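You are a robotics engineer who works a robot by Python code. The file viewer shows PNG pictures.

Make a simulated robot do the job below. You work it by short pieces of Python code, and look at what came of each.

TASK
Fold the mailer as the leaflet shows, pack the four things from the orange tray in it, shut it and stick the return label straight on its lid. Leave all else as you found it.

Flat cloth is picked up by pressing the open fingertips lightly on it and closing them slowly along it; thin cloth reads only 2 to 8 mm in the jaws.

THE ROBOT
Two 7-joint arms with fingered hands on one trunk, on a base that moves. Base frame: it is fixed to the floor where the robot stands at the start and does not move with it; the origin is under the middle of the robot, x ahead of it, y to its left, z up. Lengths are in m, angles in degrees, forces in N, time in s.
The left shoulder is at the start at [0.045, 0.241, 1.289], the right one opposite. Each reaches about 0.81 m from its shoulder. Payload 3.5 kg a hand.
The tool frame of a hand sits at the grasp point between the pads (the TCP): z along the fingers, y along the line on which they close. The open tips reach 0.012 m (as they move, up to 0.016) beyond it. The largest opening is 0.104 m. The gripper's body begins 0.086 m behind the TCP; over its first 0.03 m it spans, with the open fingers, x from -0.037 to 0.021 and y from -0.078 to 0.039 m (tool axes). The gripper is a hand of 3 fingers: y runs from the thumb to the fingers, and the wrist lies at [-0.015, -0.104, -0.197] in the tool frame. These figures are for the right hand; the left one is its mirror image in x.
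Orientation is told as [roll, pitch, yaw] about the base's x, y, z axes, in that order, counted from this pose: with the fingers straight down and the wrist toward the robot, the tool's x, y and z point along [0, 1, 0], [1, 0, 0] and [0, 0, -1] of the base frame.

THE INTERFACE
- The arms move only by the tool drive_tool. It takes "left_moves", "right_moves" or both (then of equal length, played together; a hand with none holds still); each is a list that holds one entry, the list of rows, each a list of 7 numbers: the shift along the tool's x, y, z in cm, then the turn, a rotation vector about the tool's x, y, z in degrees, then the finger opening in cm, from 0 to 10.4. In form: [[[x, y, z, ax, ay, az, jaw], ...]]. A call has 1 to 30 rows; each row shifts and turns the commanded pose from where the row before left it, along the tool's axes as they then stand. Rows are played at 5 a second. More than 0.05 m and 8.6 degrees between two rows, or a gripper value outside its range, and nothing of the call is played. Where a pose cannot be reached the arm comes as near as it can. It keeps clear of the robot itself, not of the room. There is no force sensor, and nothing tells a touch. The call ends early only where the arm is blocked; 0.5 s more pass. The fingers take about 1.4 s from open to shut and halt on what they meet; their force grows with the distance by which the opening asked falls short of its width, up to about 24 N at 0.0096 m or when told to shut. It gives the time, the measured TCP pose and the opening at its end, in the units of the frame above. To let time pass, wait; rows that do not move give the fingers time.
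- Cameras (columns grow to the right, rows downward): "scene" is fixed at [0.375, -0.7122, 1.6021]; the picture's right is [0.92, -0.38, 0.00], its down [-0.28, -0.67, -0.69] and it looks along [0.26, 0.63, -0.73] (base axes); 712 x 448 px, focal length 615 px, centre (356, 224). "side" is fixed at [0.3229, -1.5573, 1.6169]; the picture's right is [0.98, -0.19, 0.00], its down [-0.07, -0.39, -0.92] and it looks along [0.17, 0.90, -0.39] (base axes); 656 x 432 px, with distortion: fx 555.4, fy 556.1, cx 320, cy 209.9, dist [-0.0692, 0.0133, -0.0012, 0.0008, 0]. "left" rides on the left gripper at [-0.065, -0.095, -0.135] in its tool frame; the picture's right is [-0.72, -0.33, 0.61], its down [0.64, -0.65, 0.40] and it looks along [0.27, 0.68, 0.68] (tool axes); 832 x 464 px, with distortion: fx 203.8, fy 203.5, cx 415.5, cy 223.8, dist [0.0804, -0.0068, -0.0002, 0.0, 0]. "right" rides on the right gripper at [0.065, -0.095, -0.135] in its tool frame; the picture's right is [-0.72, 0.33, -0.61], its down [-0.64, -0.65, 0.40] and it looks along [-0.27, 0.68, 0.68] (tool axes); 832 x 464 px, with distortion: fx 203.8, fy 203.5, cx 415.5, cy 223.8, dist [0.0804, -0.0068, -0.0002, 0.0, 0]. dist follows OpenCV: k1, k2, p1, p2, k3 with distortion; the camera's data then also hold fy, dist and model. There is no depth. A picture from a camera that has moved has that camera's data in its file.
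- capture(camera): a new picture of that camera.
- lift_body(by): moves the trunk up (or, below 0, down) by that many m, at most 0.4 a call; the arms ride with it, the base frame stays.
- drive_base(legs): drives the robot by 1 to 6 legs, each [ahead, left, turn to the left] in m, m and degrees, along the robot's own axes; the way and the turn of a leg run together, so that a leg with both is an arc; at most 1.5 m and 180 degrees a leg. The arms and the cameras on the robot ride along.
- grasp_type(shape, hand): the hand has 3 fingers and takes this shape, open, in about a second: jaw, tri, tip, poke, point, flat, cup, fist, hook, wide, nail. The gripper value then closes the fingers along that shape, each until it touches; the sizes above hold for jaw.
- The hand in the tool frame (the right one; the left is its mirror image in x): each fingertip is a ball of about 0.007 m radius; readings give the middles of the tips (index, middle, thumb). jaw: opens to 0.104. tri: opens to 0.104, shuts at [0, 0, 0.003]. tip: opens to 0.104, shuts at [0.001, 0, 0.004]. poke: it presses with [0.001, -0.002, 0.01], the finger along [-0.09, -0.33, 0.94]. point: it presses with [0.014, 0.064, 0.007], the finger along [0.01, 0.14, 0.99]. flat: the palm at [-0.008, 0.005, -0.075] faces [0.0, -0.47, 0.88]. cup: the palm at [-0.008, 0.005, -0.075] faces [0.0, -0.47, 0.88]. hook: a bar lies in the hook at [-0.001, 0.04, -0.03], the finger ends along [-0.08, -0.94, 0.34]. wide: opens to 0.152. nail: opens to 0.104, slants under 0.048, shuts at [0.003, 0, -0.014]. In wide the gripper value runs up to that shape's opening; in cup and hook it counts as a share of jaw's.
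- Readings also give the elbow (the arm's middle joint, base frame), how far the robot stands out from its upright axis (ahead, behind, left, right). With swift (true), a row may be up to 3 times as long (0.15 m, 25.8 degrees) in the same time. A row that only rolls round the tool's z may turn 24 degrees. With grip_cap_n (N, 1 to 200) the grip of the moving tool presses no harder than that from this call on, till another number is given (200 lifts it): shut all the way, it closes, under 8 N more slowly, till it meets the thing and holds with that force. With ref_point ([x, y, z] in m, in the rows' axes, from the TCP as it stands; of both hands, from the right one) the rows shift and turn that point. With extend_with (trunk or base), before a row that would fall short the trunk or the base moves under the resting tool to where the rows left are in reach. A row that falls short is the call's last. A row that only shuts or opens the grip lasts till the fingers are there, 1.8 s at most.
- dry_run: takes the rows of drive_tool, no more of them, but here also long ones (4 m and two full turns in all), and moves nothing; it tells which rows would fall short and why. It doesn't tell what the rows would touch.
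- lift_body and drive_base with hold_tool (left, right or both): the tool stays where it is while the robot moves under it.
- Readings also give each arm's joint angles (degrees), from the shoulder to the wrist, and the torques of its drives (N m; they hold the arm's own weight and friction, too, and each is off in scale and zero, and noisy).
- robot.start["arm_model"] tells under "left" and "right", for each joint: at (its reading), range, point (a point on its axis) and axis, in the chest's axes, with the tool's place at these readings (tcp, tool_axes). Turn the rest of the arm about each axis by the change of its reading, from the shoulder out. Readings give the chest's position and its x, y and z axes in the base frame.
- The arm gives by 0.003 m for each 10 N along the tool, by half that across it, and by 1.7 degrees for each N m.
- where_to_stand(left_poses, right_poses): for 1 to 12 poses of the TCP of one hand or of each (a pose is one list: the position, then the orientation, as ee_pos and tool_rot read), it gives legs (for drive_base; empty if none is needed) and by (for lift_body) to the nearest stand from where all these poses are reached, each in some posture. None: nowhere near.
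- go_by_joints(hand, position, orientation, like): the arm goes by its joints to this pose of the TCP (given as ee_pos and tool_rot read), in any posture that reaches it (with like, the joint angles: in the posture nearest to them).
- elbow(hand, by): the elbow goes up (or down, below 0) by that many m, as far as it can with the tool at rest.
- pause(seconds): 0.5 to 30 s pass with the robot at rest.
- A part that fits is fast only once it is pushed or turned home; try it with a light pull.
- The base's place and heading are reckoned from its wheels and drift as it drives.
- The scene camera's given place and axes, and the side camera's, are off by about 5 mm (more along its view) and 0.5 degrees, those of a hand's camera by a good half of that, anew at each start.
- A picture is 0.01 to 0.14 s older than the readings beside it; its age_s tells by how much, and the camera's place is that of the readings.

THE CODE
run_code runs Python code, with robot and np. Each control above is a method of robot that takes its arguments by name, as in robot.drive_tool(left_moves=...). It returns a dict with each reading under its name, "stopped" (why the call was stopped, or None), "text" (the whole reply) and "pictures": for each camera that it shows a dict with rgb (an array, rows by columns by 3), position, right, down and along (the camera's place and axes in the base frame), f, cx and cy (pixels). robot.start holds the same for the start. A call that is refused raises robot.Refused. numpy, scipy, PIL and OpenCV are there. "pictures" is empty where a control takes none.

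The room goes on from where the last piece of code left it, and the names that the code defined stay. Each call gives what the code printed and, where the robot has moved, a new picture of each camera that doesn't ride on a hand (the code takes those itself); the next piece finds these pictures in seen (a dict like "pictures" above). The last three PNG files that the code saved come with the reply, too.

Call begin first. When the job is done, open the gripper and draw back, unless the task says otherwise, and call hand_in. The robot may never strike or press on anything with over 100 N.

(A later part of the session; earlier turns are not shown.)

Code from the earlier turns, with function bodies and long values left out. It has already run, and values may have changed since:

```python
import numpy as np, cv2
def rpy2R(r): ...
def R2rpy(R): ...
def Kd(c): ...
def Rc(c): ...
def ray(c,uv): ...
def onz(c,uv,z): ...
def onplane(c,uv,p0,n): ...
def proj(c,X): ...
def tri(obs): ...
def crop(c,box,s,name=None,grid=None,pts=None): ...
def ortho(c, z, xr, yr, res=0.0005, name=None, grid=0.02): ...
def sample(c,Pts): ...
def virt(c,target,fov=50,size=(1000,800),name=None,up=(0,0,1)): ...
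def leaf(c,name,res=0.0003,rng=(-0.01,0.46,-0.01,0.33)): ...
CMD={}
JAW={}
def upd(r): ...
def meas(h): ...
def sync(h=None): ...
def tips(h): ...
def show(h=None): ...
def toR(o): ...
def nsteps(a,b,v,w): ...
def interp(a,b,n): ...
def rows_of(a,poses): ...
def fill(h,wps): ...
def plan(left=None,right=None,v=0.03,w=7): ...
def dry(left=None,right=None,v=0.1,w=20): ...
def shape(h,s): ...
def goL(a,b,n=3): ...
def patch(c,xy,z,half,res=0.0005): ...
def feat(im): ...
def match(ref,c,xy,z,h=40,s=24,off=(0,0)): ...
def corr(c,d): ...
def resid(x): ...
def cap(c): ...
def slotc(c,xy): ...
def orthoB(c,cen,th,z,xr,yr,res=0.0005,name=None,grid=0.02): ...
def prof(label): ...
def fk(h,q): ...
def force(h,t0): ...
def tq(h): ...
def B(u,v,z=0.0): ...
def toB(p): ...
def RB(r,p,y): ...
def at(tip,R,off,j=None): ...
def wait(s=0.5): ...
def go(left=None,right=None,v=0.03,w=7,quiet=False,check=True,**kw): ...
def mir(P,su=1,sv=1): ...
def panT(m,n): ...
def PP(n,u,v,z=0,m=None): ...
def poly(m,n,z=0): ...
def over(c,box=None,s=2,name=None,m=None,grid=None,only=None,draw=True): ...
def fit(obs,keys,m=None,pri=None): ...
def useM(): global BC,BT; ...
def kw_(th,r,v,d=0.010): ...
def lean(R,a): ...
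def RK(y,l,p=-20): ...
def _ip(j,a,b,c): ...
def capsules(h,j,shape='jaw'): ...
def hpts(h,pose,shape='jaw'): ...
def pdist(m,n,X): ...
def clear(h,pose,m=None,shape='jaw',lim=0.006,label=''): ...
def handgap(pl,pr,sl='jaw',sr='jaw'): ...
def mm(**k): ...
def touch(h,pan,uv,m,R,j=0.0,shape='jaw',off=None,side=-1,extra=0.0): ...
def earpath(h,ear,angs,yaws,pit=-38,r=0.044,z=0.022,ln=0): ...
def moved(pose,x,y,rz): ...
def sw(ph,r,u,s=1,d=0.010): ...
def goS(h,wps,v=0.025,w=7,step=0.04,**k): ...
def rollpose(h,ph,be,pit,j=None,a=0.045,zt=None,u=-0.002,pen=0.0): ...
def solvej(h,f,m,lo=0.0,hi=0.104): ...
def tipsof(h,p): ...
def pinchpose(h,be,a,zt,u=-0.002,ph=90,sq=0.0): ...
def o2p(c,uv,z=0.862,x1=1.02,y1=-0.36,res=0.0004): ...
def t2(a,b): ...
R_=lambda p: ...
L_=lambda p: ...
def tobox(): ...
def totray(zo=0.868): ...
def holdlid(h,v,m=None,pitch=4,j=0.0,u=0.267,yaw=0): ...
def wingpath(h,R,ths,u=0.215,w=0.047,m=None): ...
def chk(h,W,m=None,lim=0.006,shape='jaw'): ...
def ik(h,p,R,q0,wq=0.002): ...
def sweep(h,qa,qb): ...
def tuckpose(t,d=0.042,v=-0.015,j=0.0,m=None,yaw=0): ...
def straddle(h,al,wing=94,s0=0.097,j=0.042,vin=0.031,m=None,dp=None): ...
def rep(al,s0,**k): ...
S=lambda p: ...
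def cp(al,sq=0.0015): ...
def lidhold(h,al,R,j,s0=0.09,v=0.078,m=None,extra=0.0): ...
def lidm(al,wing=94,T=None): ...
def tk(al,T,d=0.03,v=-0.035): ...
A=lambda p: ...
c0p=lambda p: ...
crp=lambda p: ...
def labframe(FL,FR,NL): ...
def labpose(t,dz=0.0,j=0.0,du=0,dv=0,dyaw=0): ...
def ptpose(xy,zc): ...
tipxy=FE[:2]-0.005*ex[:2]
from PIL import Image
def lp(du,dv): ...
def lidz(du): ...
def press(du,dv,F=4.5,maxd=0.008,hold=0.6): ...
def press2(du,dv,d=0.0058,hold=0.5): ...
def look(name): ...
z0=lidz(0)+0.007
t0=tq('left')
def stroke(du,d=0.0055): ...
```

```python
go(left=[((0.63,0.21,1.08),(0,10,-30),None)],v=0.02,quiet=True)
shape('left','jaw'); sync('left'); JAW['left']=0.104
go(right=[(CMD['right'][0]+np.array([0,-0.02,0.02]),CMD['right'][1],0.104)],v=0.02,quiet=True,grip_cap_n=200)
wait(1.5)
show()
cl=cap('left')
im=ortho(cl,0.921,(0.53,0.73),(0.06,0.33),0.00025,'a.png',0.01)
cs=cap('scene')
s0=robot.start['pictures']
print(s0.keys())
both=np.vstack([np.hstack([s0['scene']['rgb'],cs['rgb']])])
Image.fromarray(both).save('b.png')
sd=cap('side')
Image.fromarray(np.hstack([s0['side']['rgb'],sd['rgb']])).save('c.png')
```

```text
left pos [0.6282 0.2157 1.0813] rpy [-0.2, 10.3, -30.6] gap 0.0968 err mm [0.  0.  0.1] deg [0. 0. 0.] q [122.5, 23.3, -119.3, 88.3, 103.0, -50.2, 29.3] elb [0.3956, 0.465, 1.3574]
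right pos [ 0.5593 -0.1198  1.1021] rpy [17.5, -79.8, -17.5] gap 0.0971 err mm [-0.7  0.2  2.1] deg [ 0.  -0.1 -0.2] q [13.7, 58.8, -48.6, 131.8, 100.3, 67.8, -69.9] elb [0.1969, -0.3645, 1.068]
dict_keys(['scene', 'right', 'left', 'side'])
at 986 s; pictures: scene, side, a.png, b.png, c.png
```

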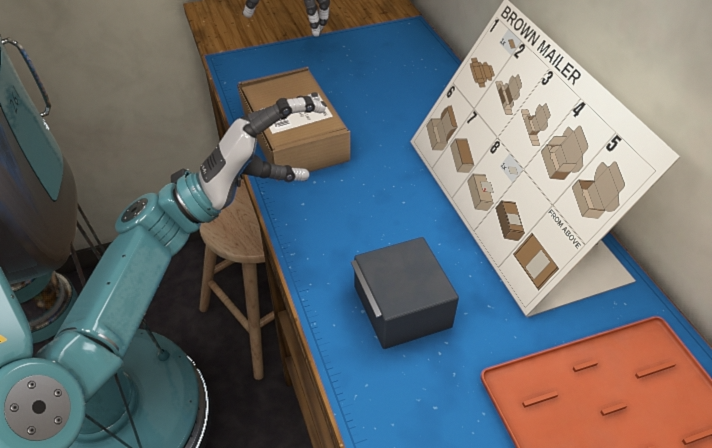

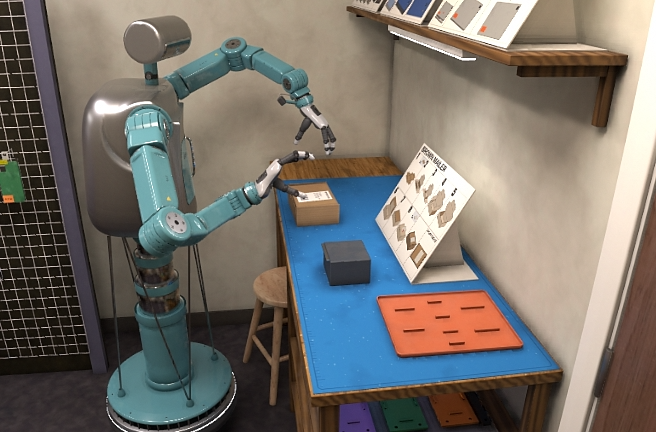

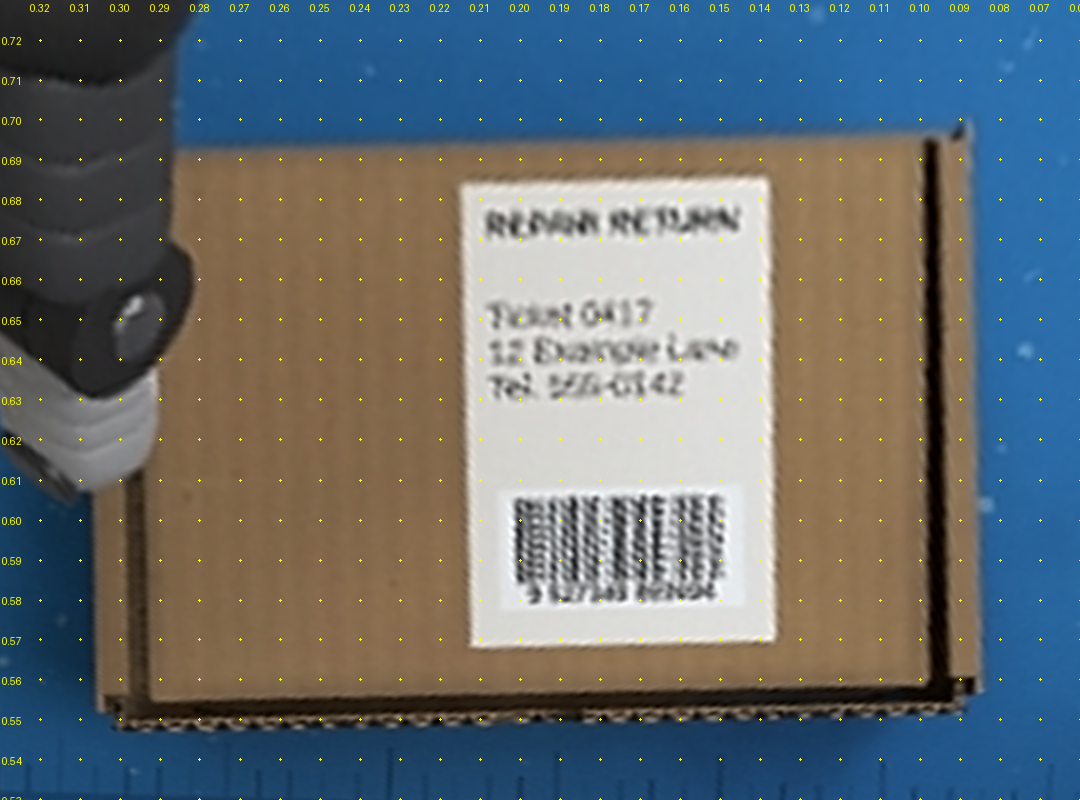

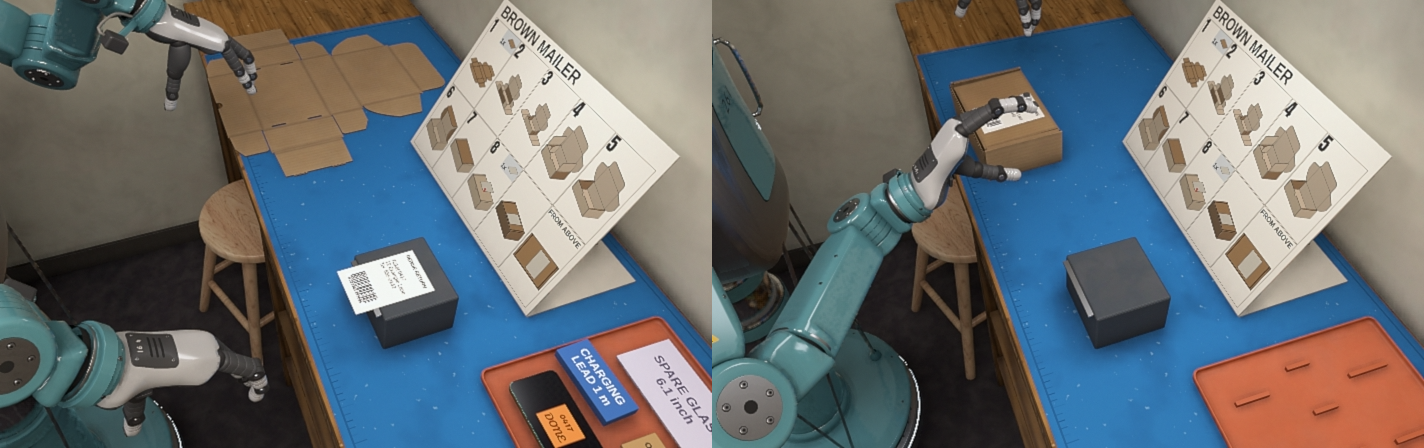

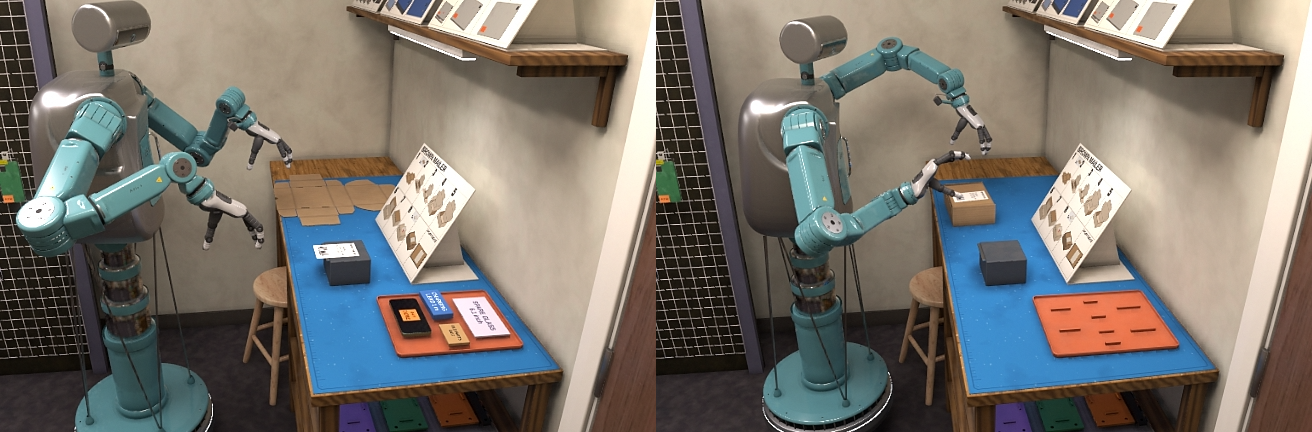

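```python
go(left=[((0.57,0.26,1.11),(0,5,-30),0.104)],v=0.02,quiet=True)
r=robot.drive_base(legs=[[-0.10,0,0]]); print(r['stopped']); 
r=robot.pause(seconds=10); print(r['text'][:900])
cs=cap('scene'); sd=cap('side')
over(cs,(200,20,400,190),6,'a.png',draw=False)
over(sd,(260,160,380,250),9,'b.png',draw=False)
```

```text
None
time_s: 1001.8
left_ee_pos: [0.4698, 0.2584, 1.1104]
left_tool_rot: [0.2, 4.8, -29.4]
left_finger_gap: 0.0968
left_shape: jaw
left_fingertips: [[-0.0056, 0.0594, 0.0027], [0.0112, 0.059, 0.0038], [0.0, -0.0592, 0.0015]]
left_joint angles: [133.8, 37.4, -124.0, 111.1, 93.9, -46.3, 41.0]
left_joint torques: [10.08, -1.28, 5.85, -3.96, -0.31, 0.31, 0.07]
left_elbow: [0.2402, 0.5323, 1.3842]
right_ee_pos: [0.4606, -0.1202, 1.1015]
right_tool_rot: [17.5, -79.8, -17.2]
right_finger_gap: 0.0971
right_shape: jaw
right_fingertips: [[0.0073, 0.058, 0.0032], [-0.0109, 0.0587, 0.0042], [0.0006, -0.0588, 0.0007]]
right_joint angles: [13.6, 58.8, -48.7, 131.7, 100.2, 67.8, -69.7]
right_joint torques: [3.79, 6.27, 4.29, 3.97, -0.4, 0.22, 0.04]
right_elbow: [0.098, -0.3645, 1.0712]
trunk travel left (down, up): [-0.338, 0.416]
robot x, y, heading: [-0.0141, 0.1218, 1.5]
stands out: [0.565, 0.24, 0.478,
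at 1002 s; pictures: scene, side, a.png, b.png
```

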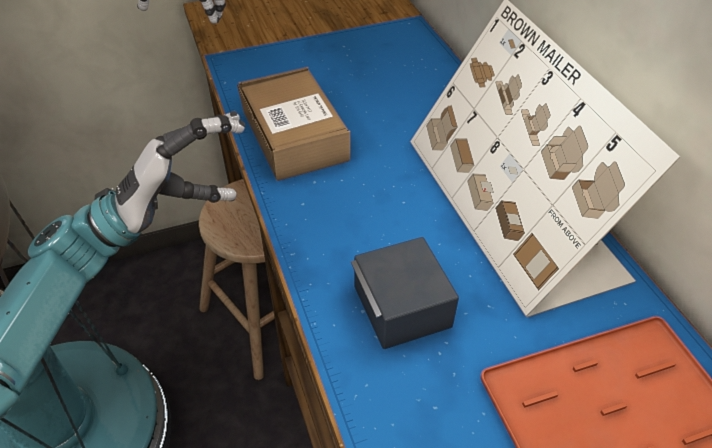

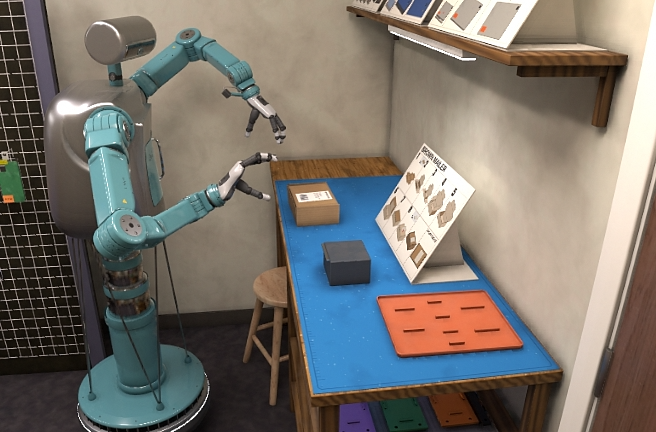

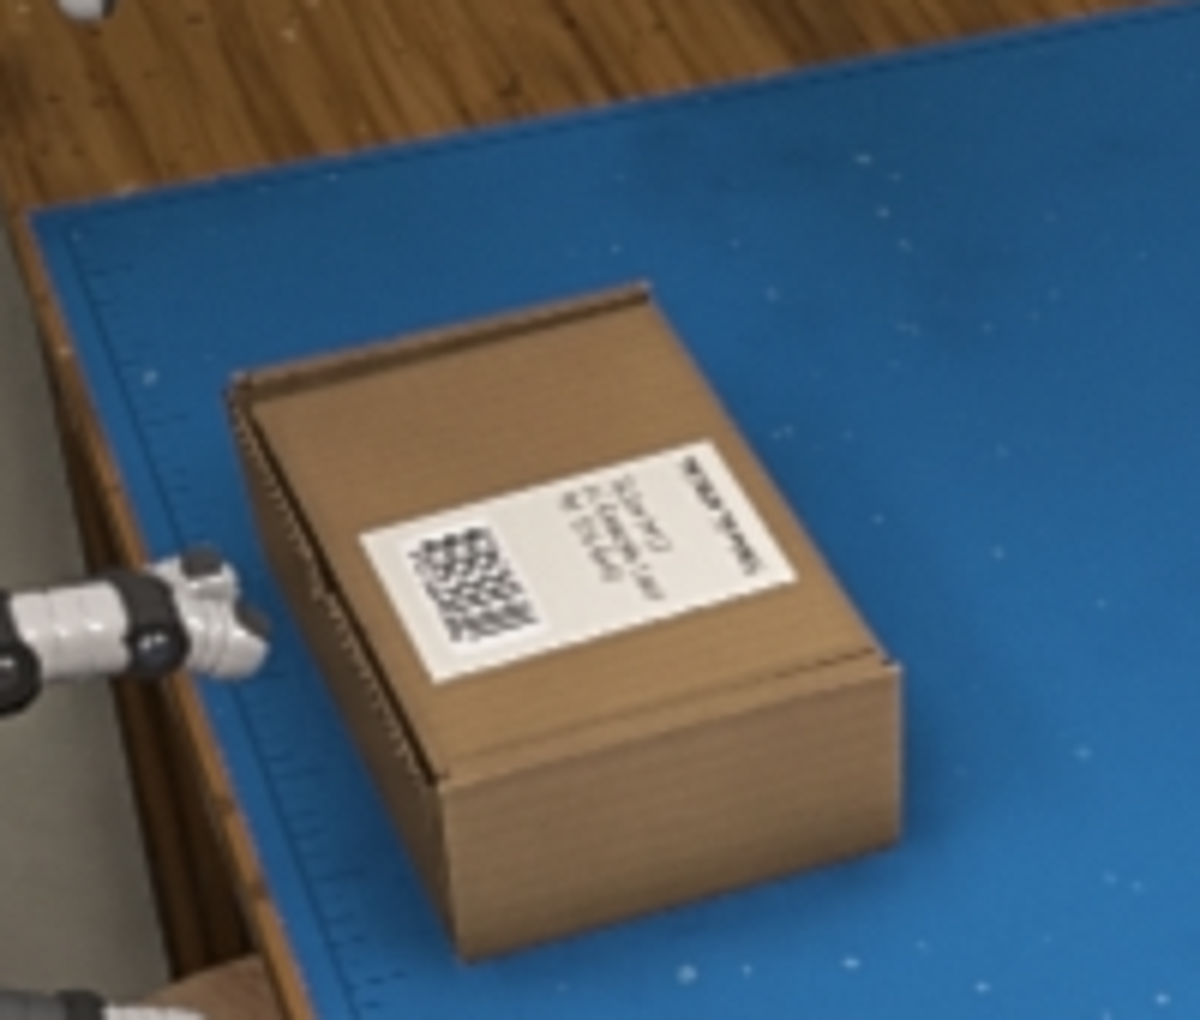

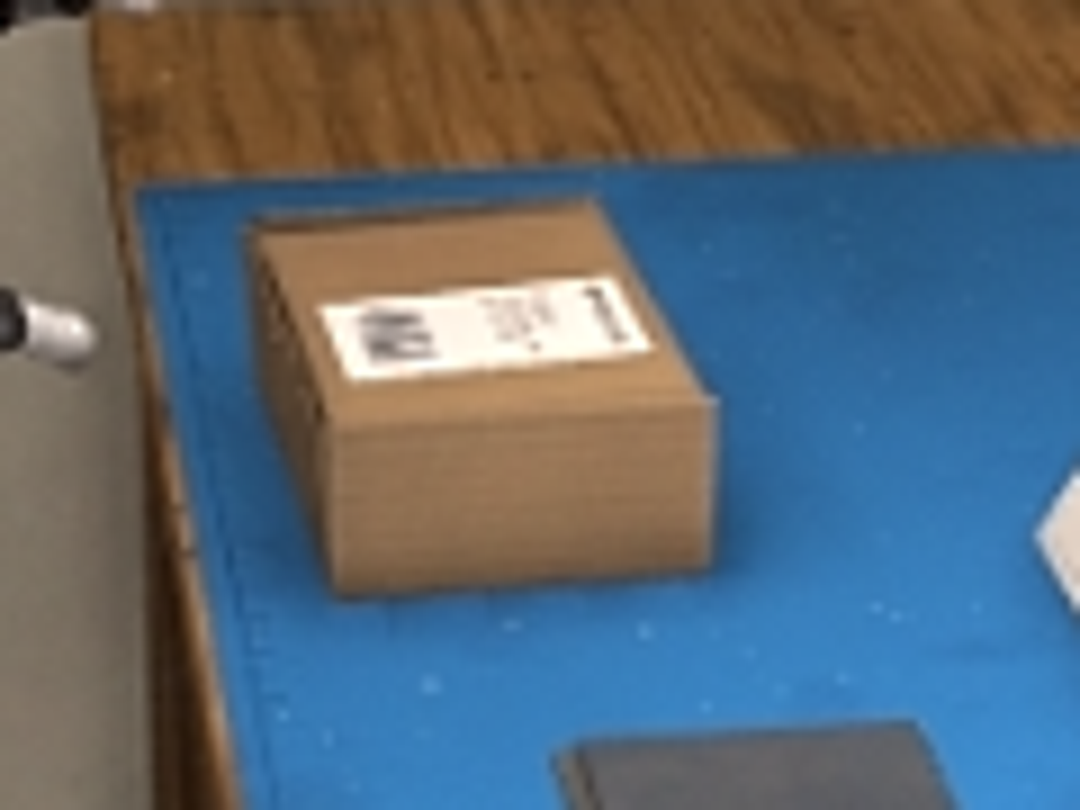

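Request:
hand_in()

```text
Handed in.
```

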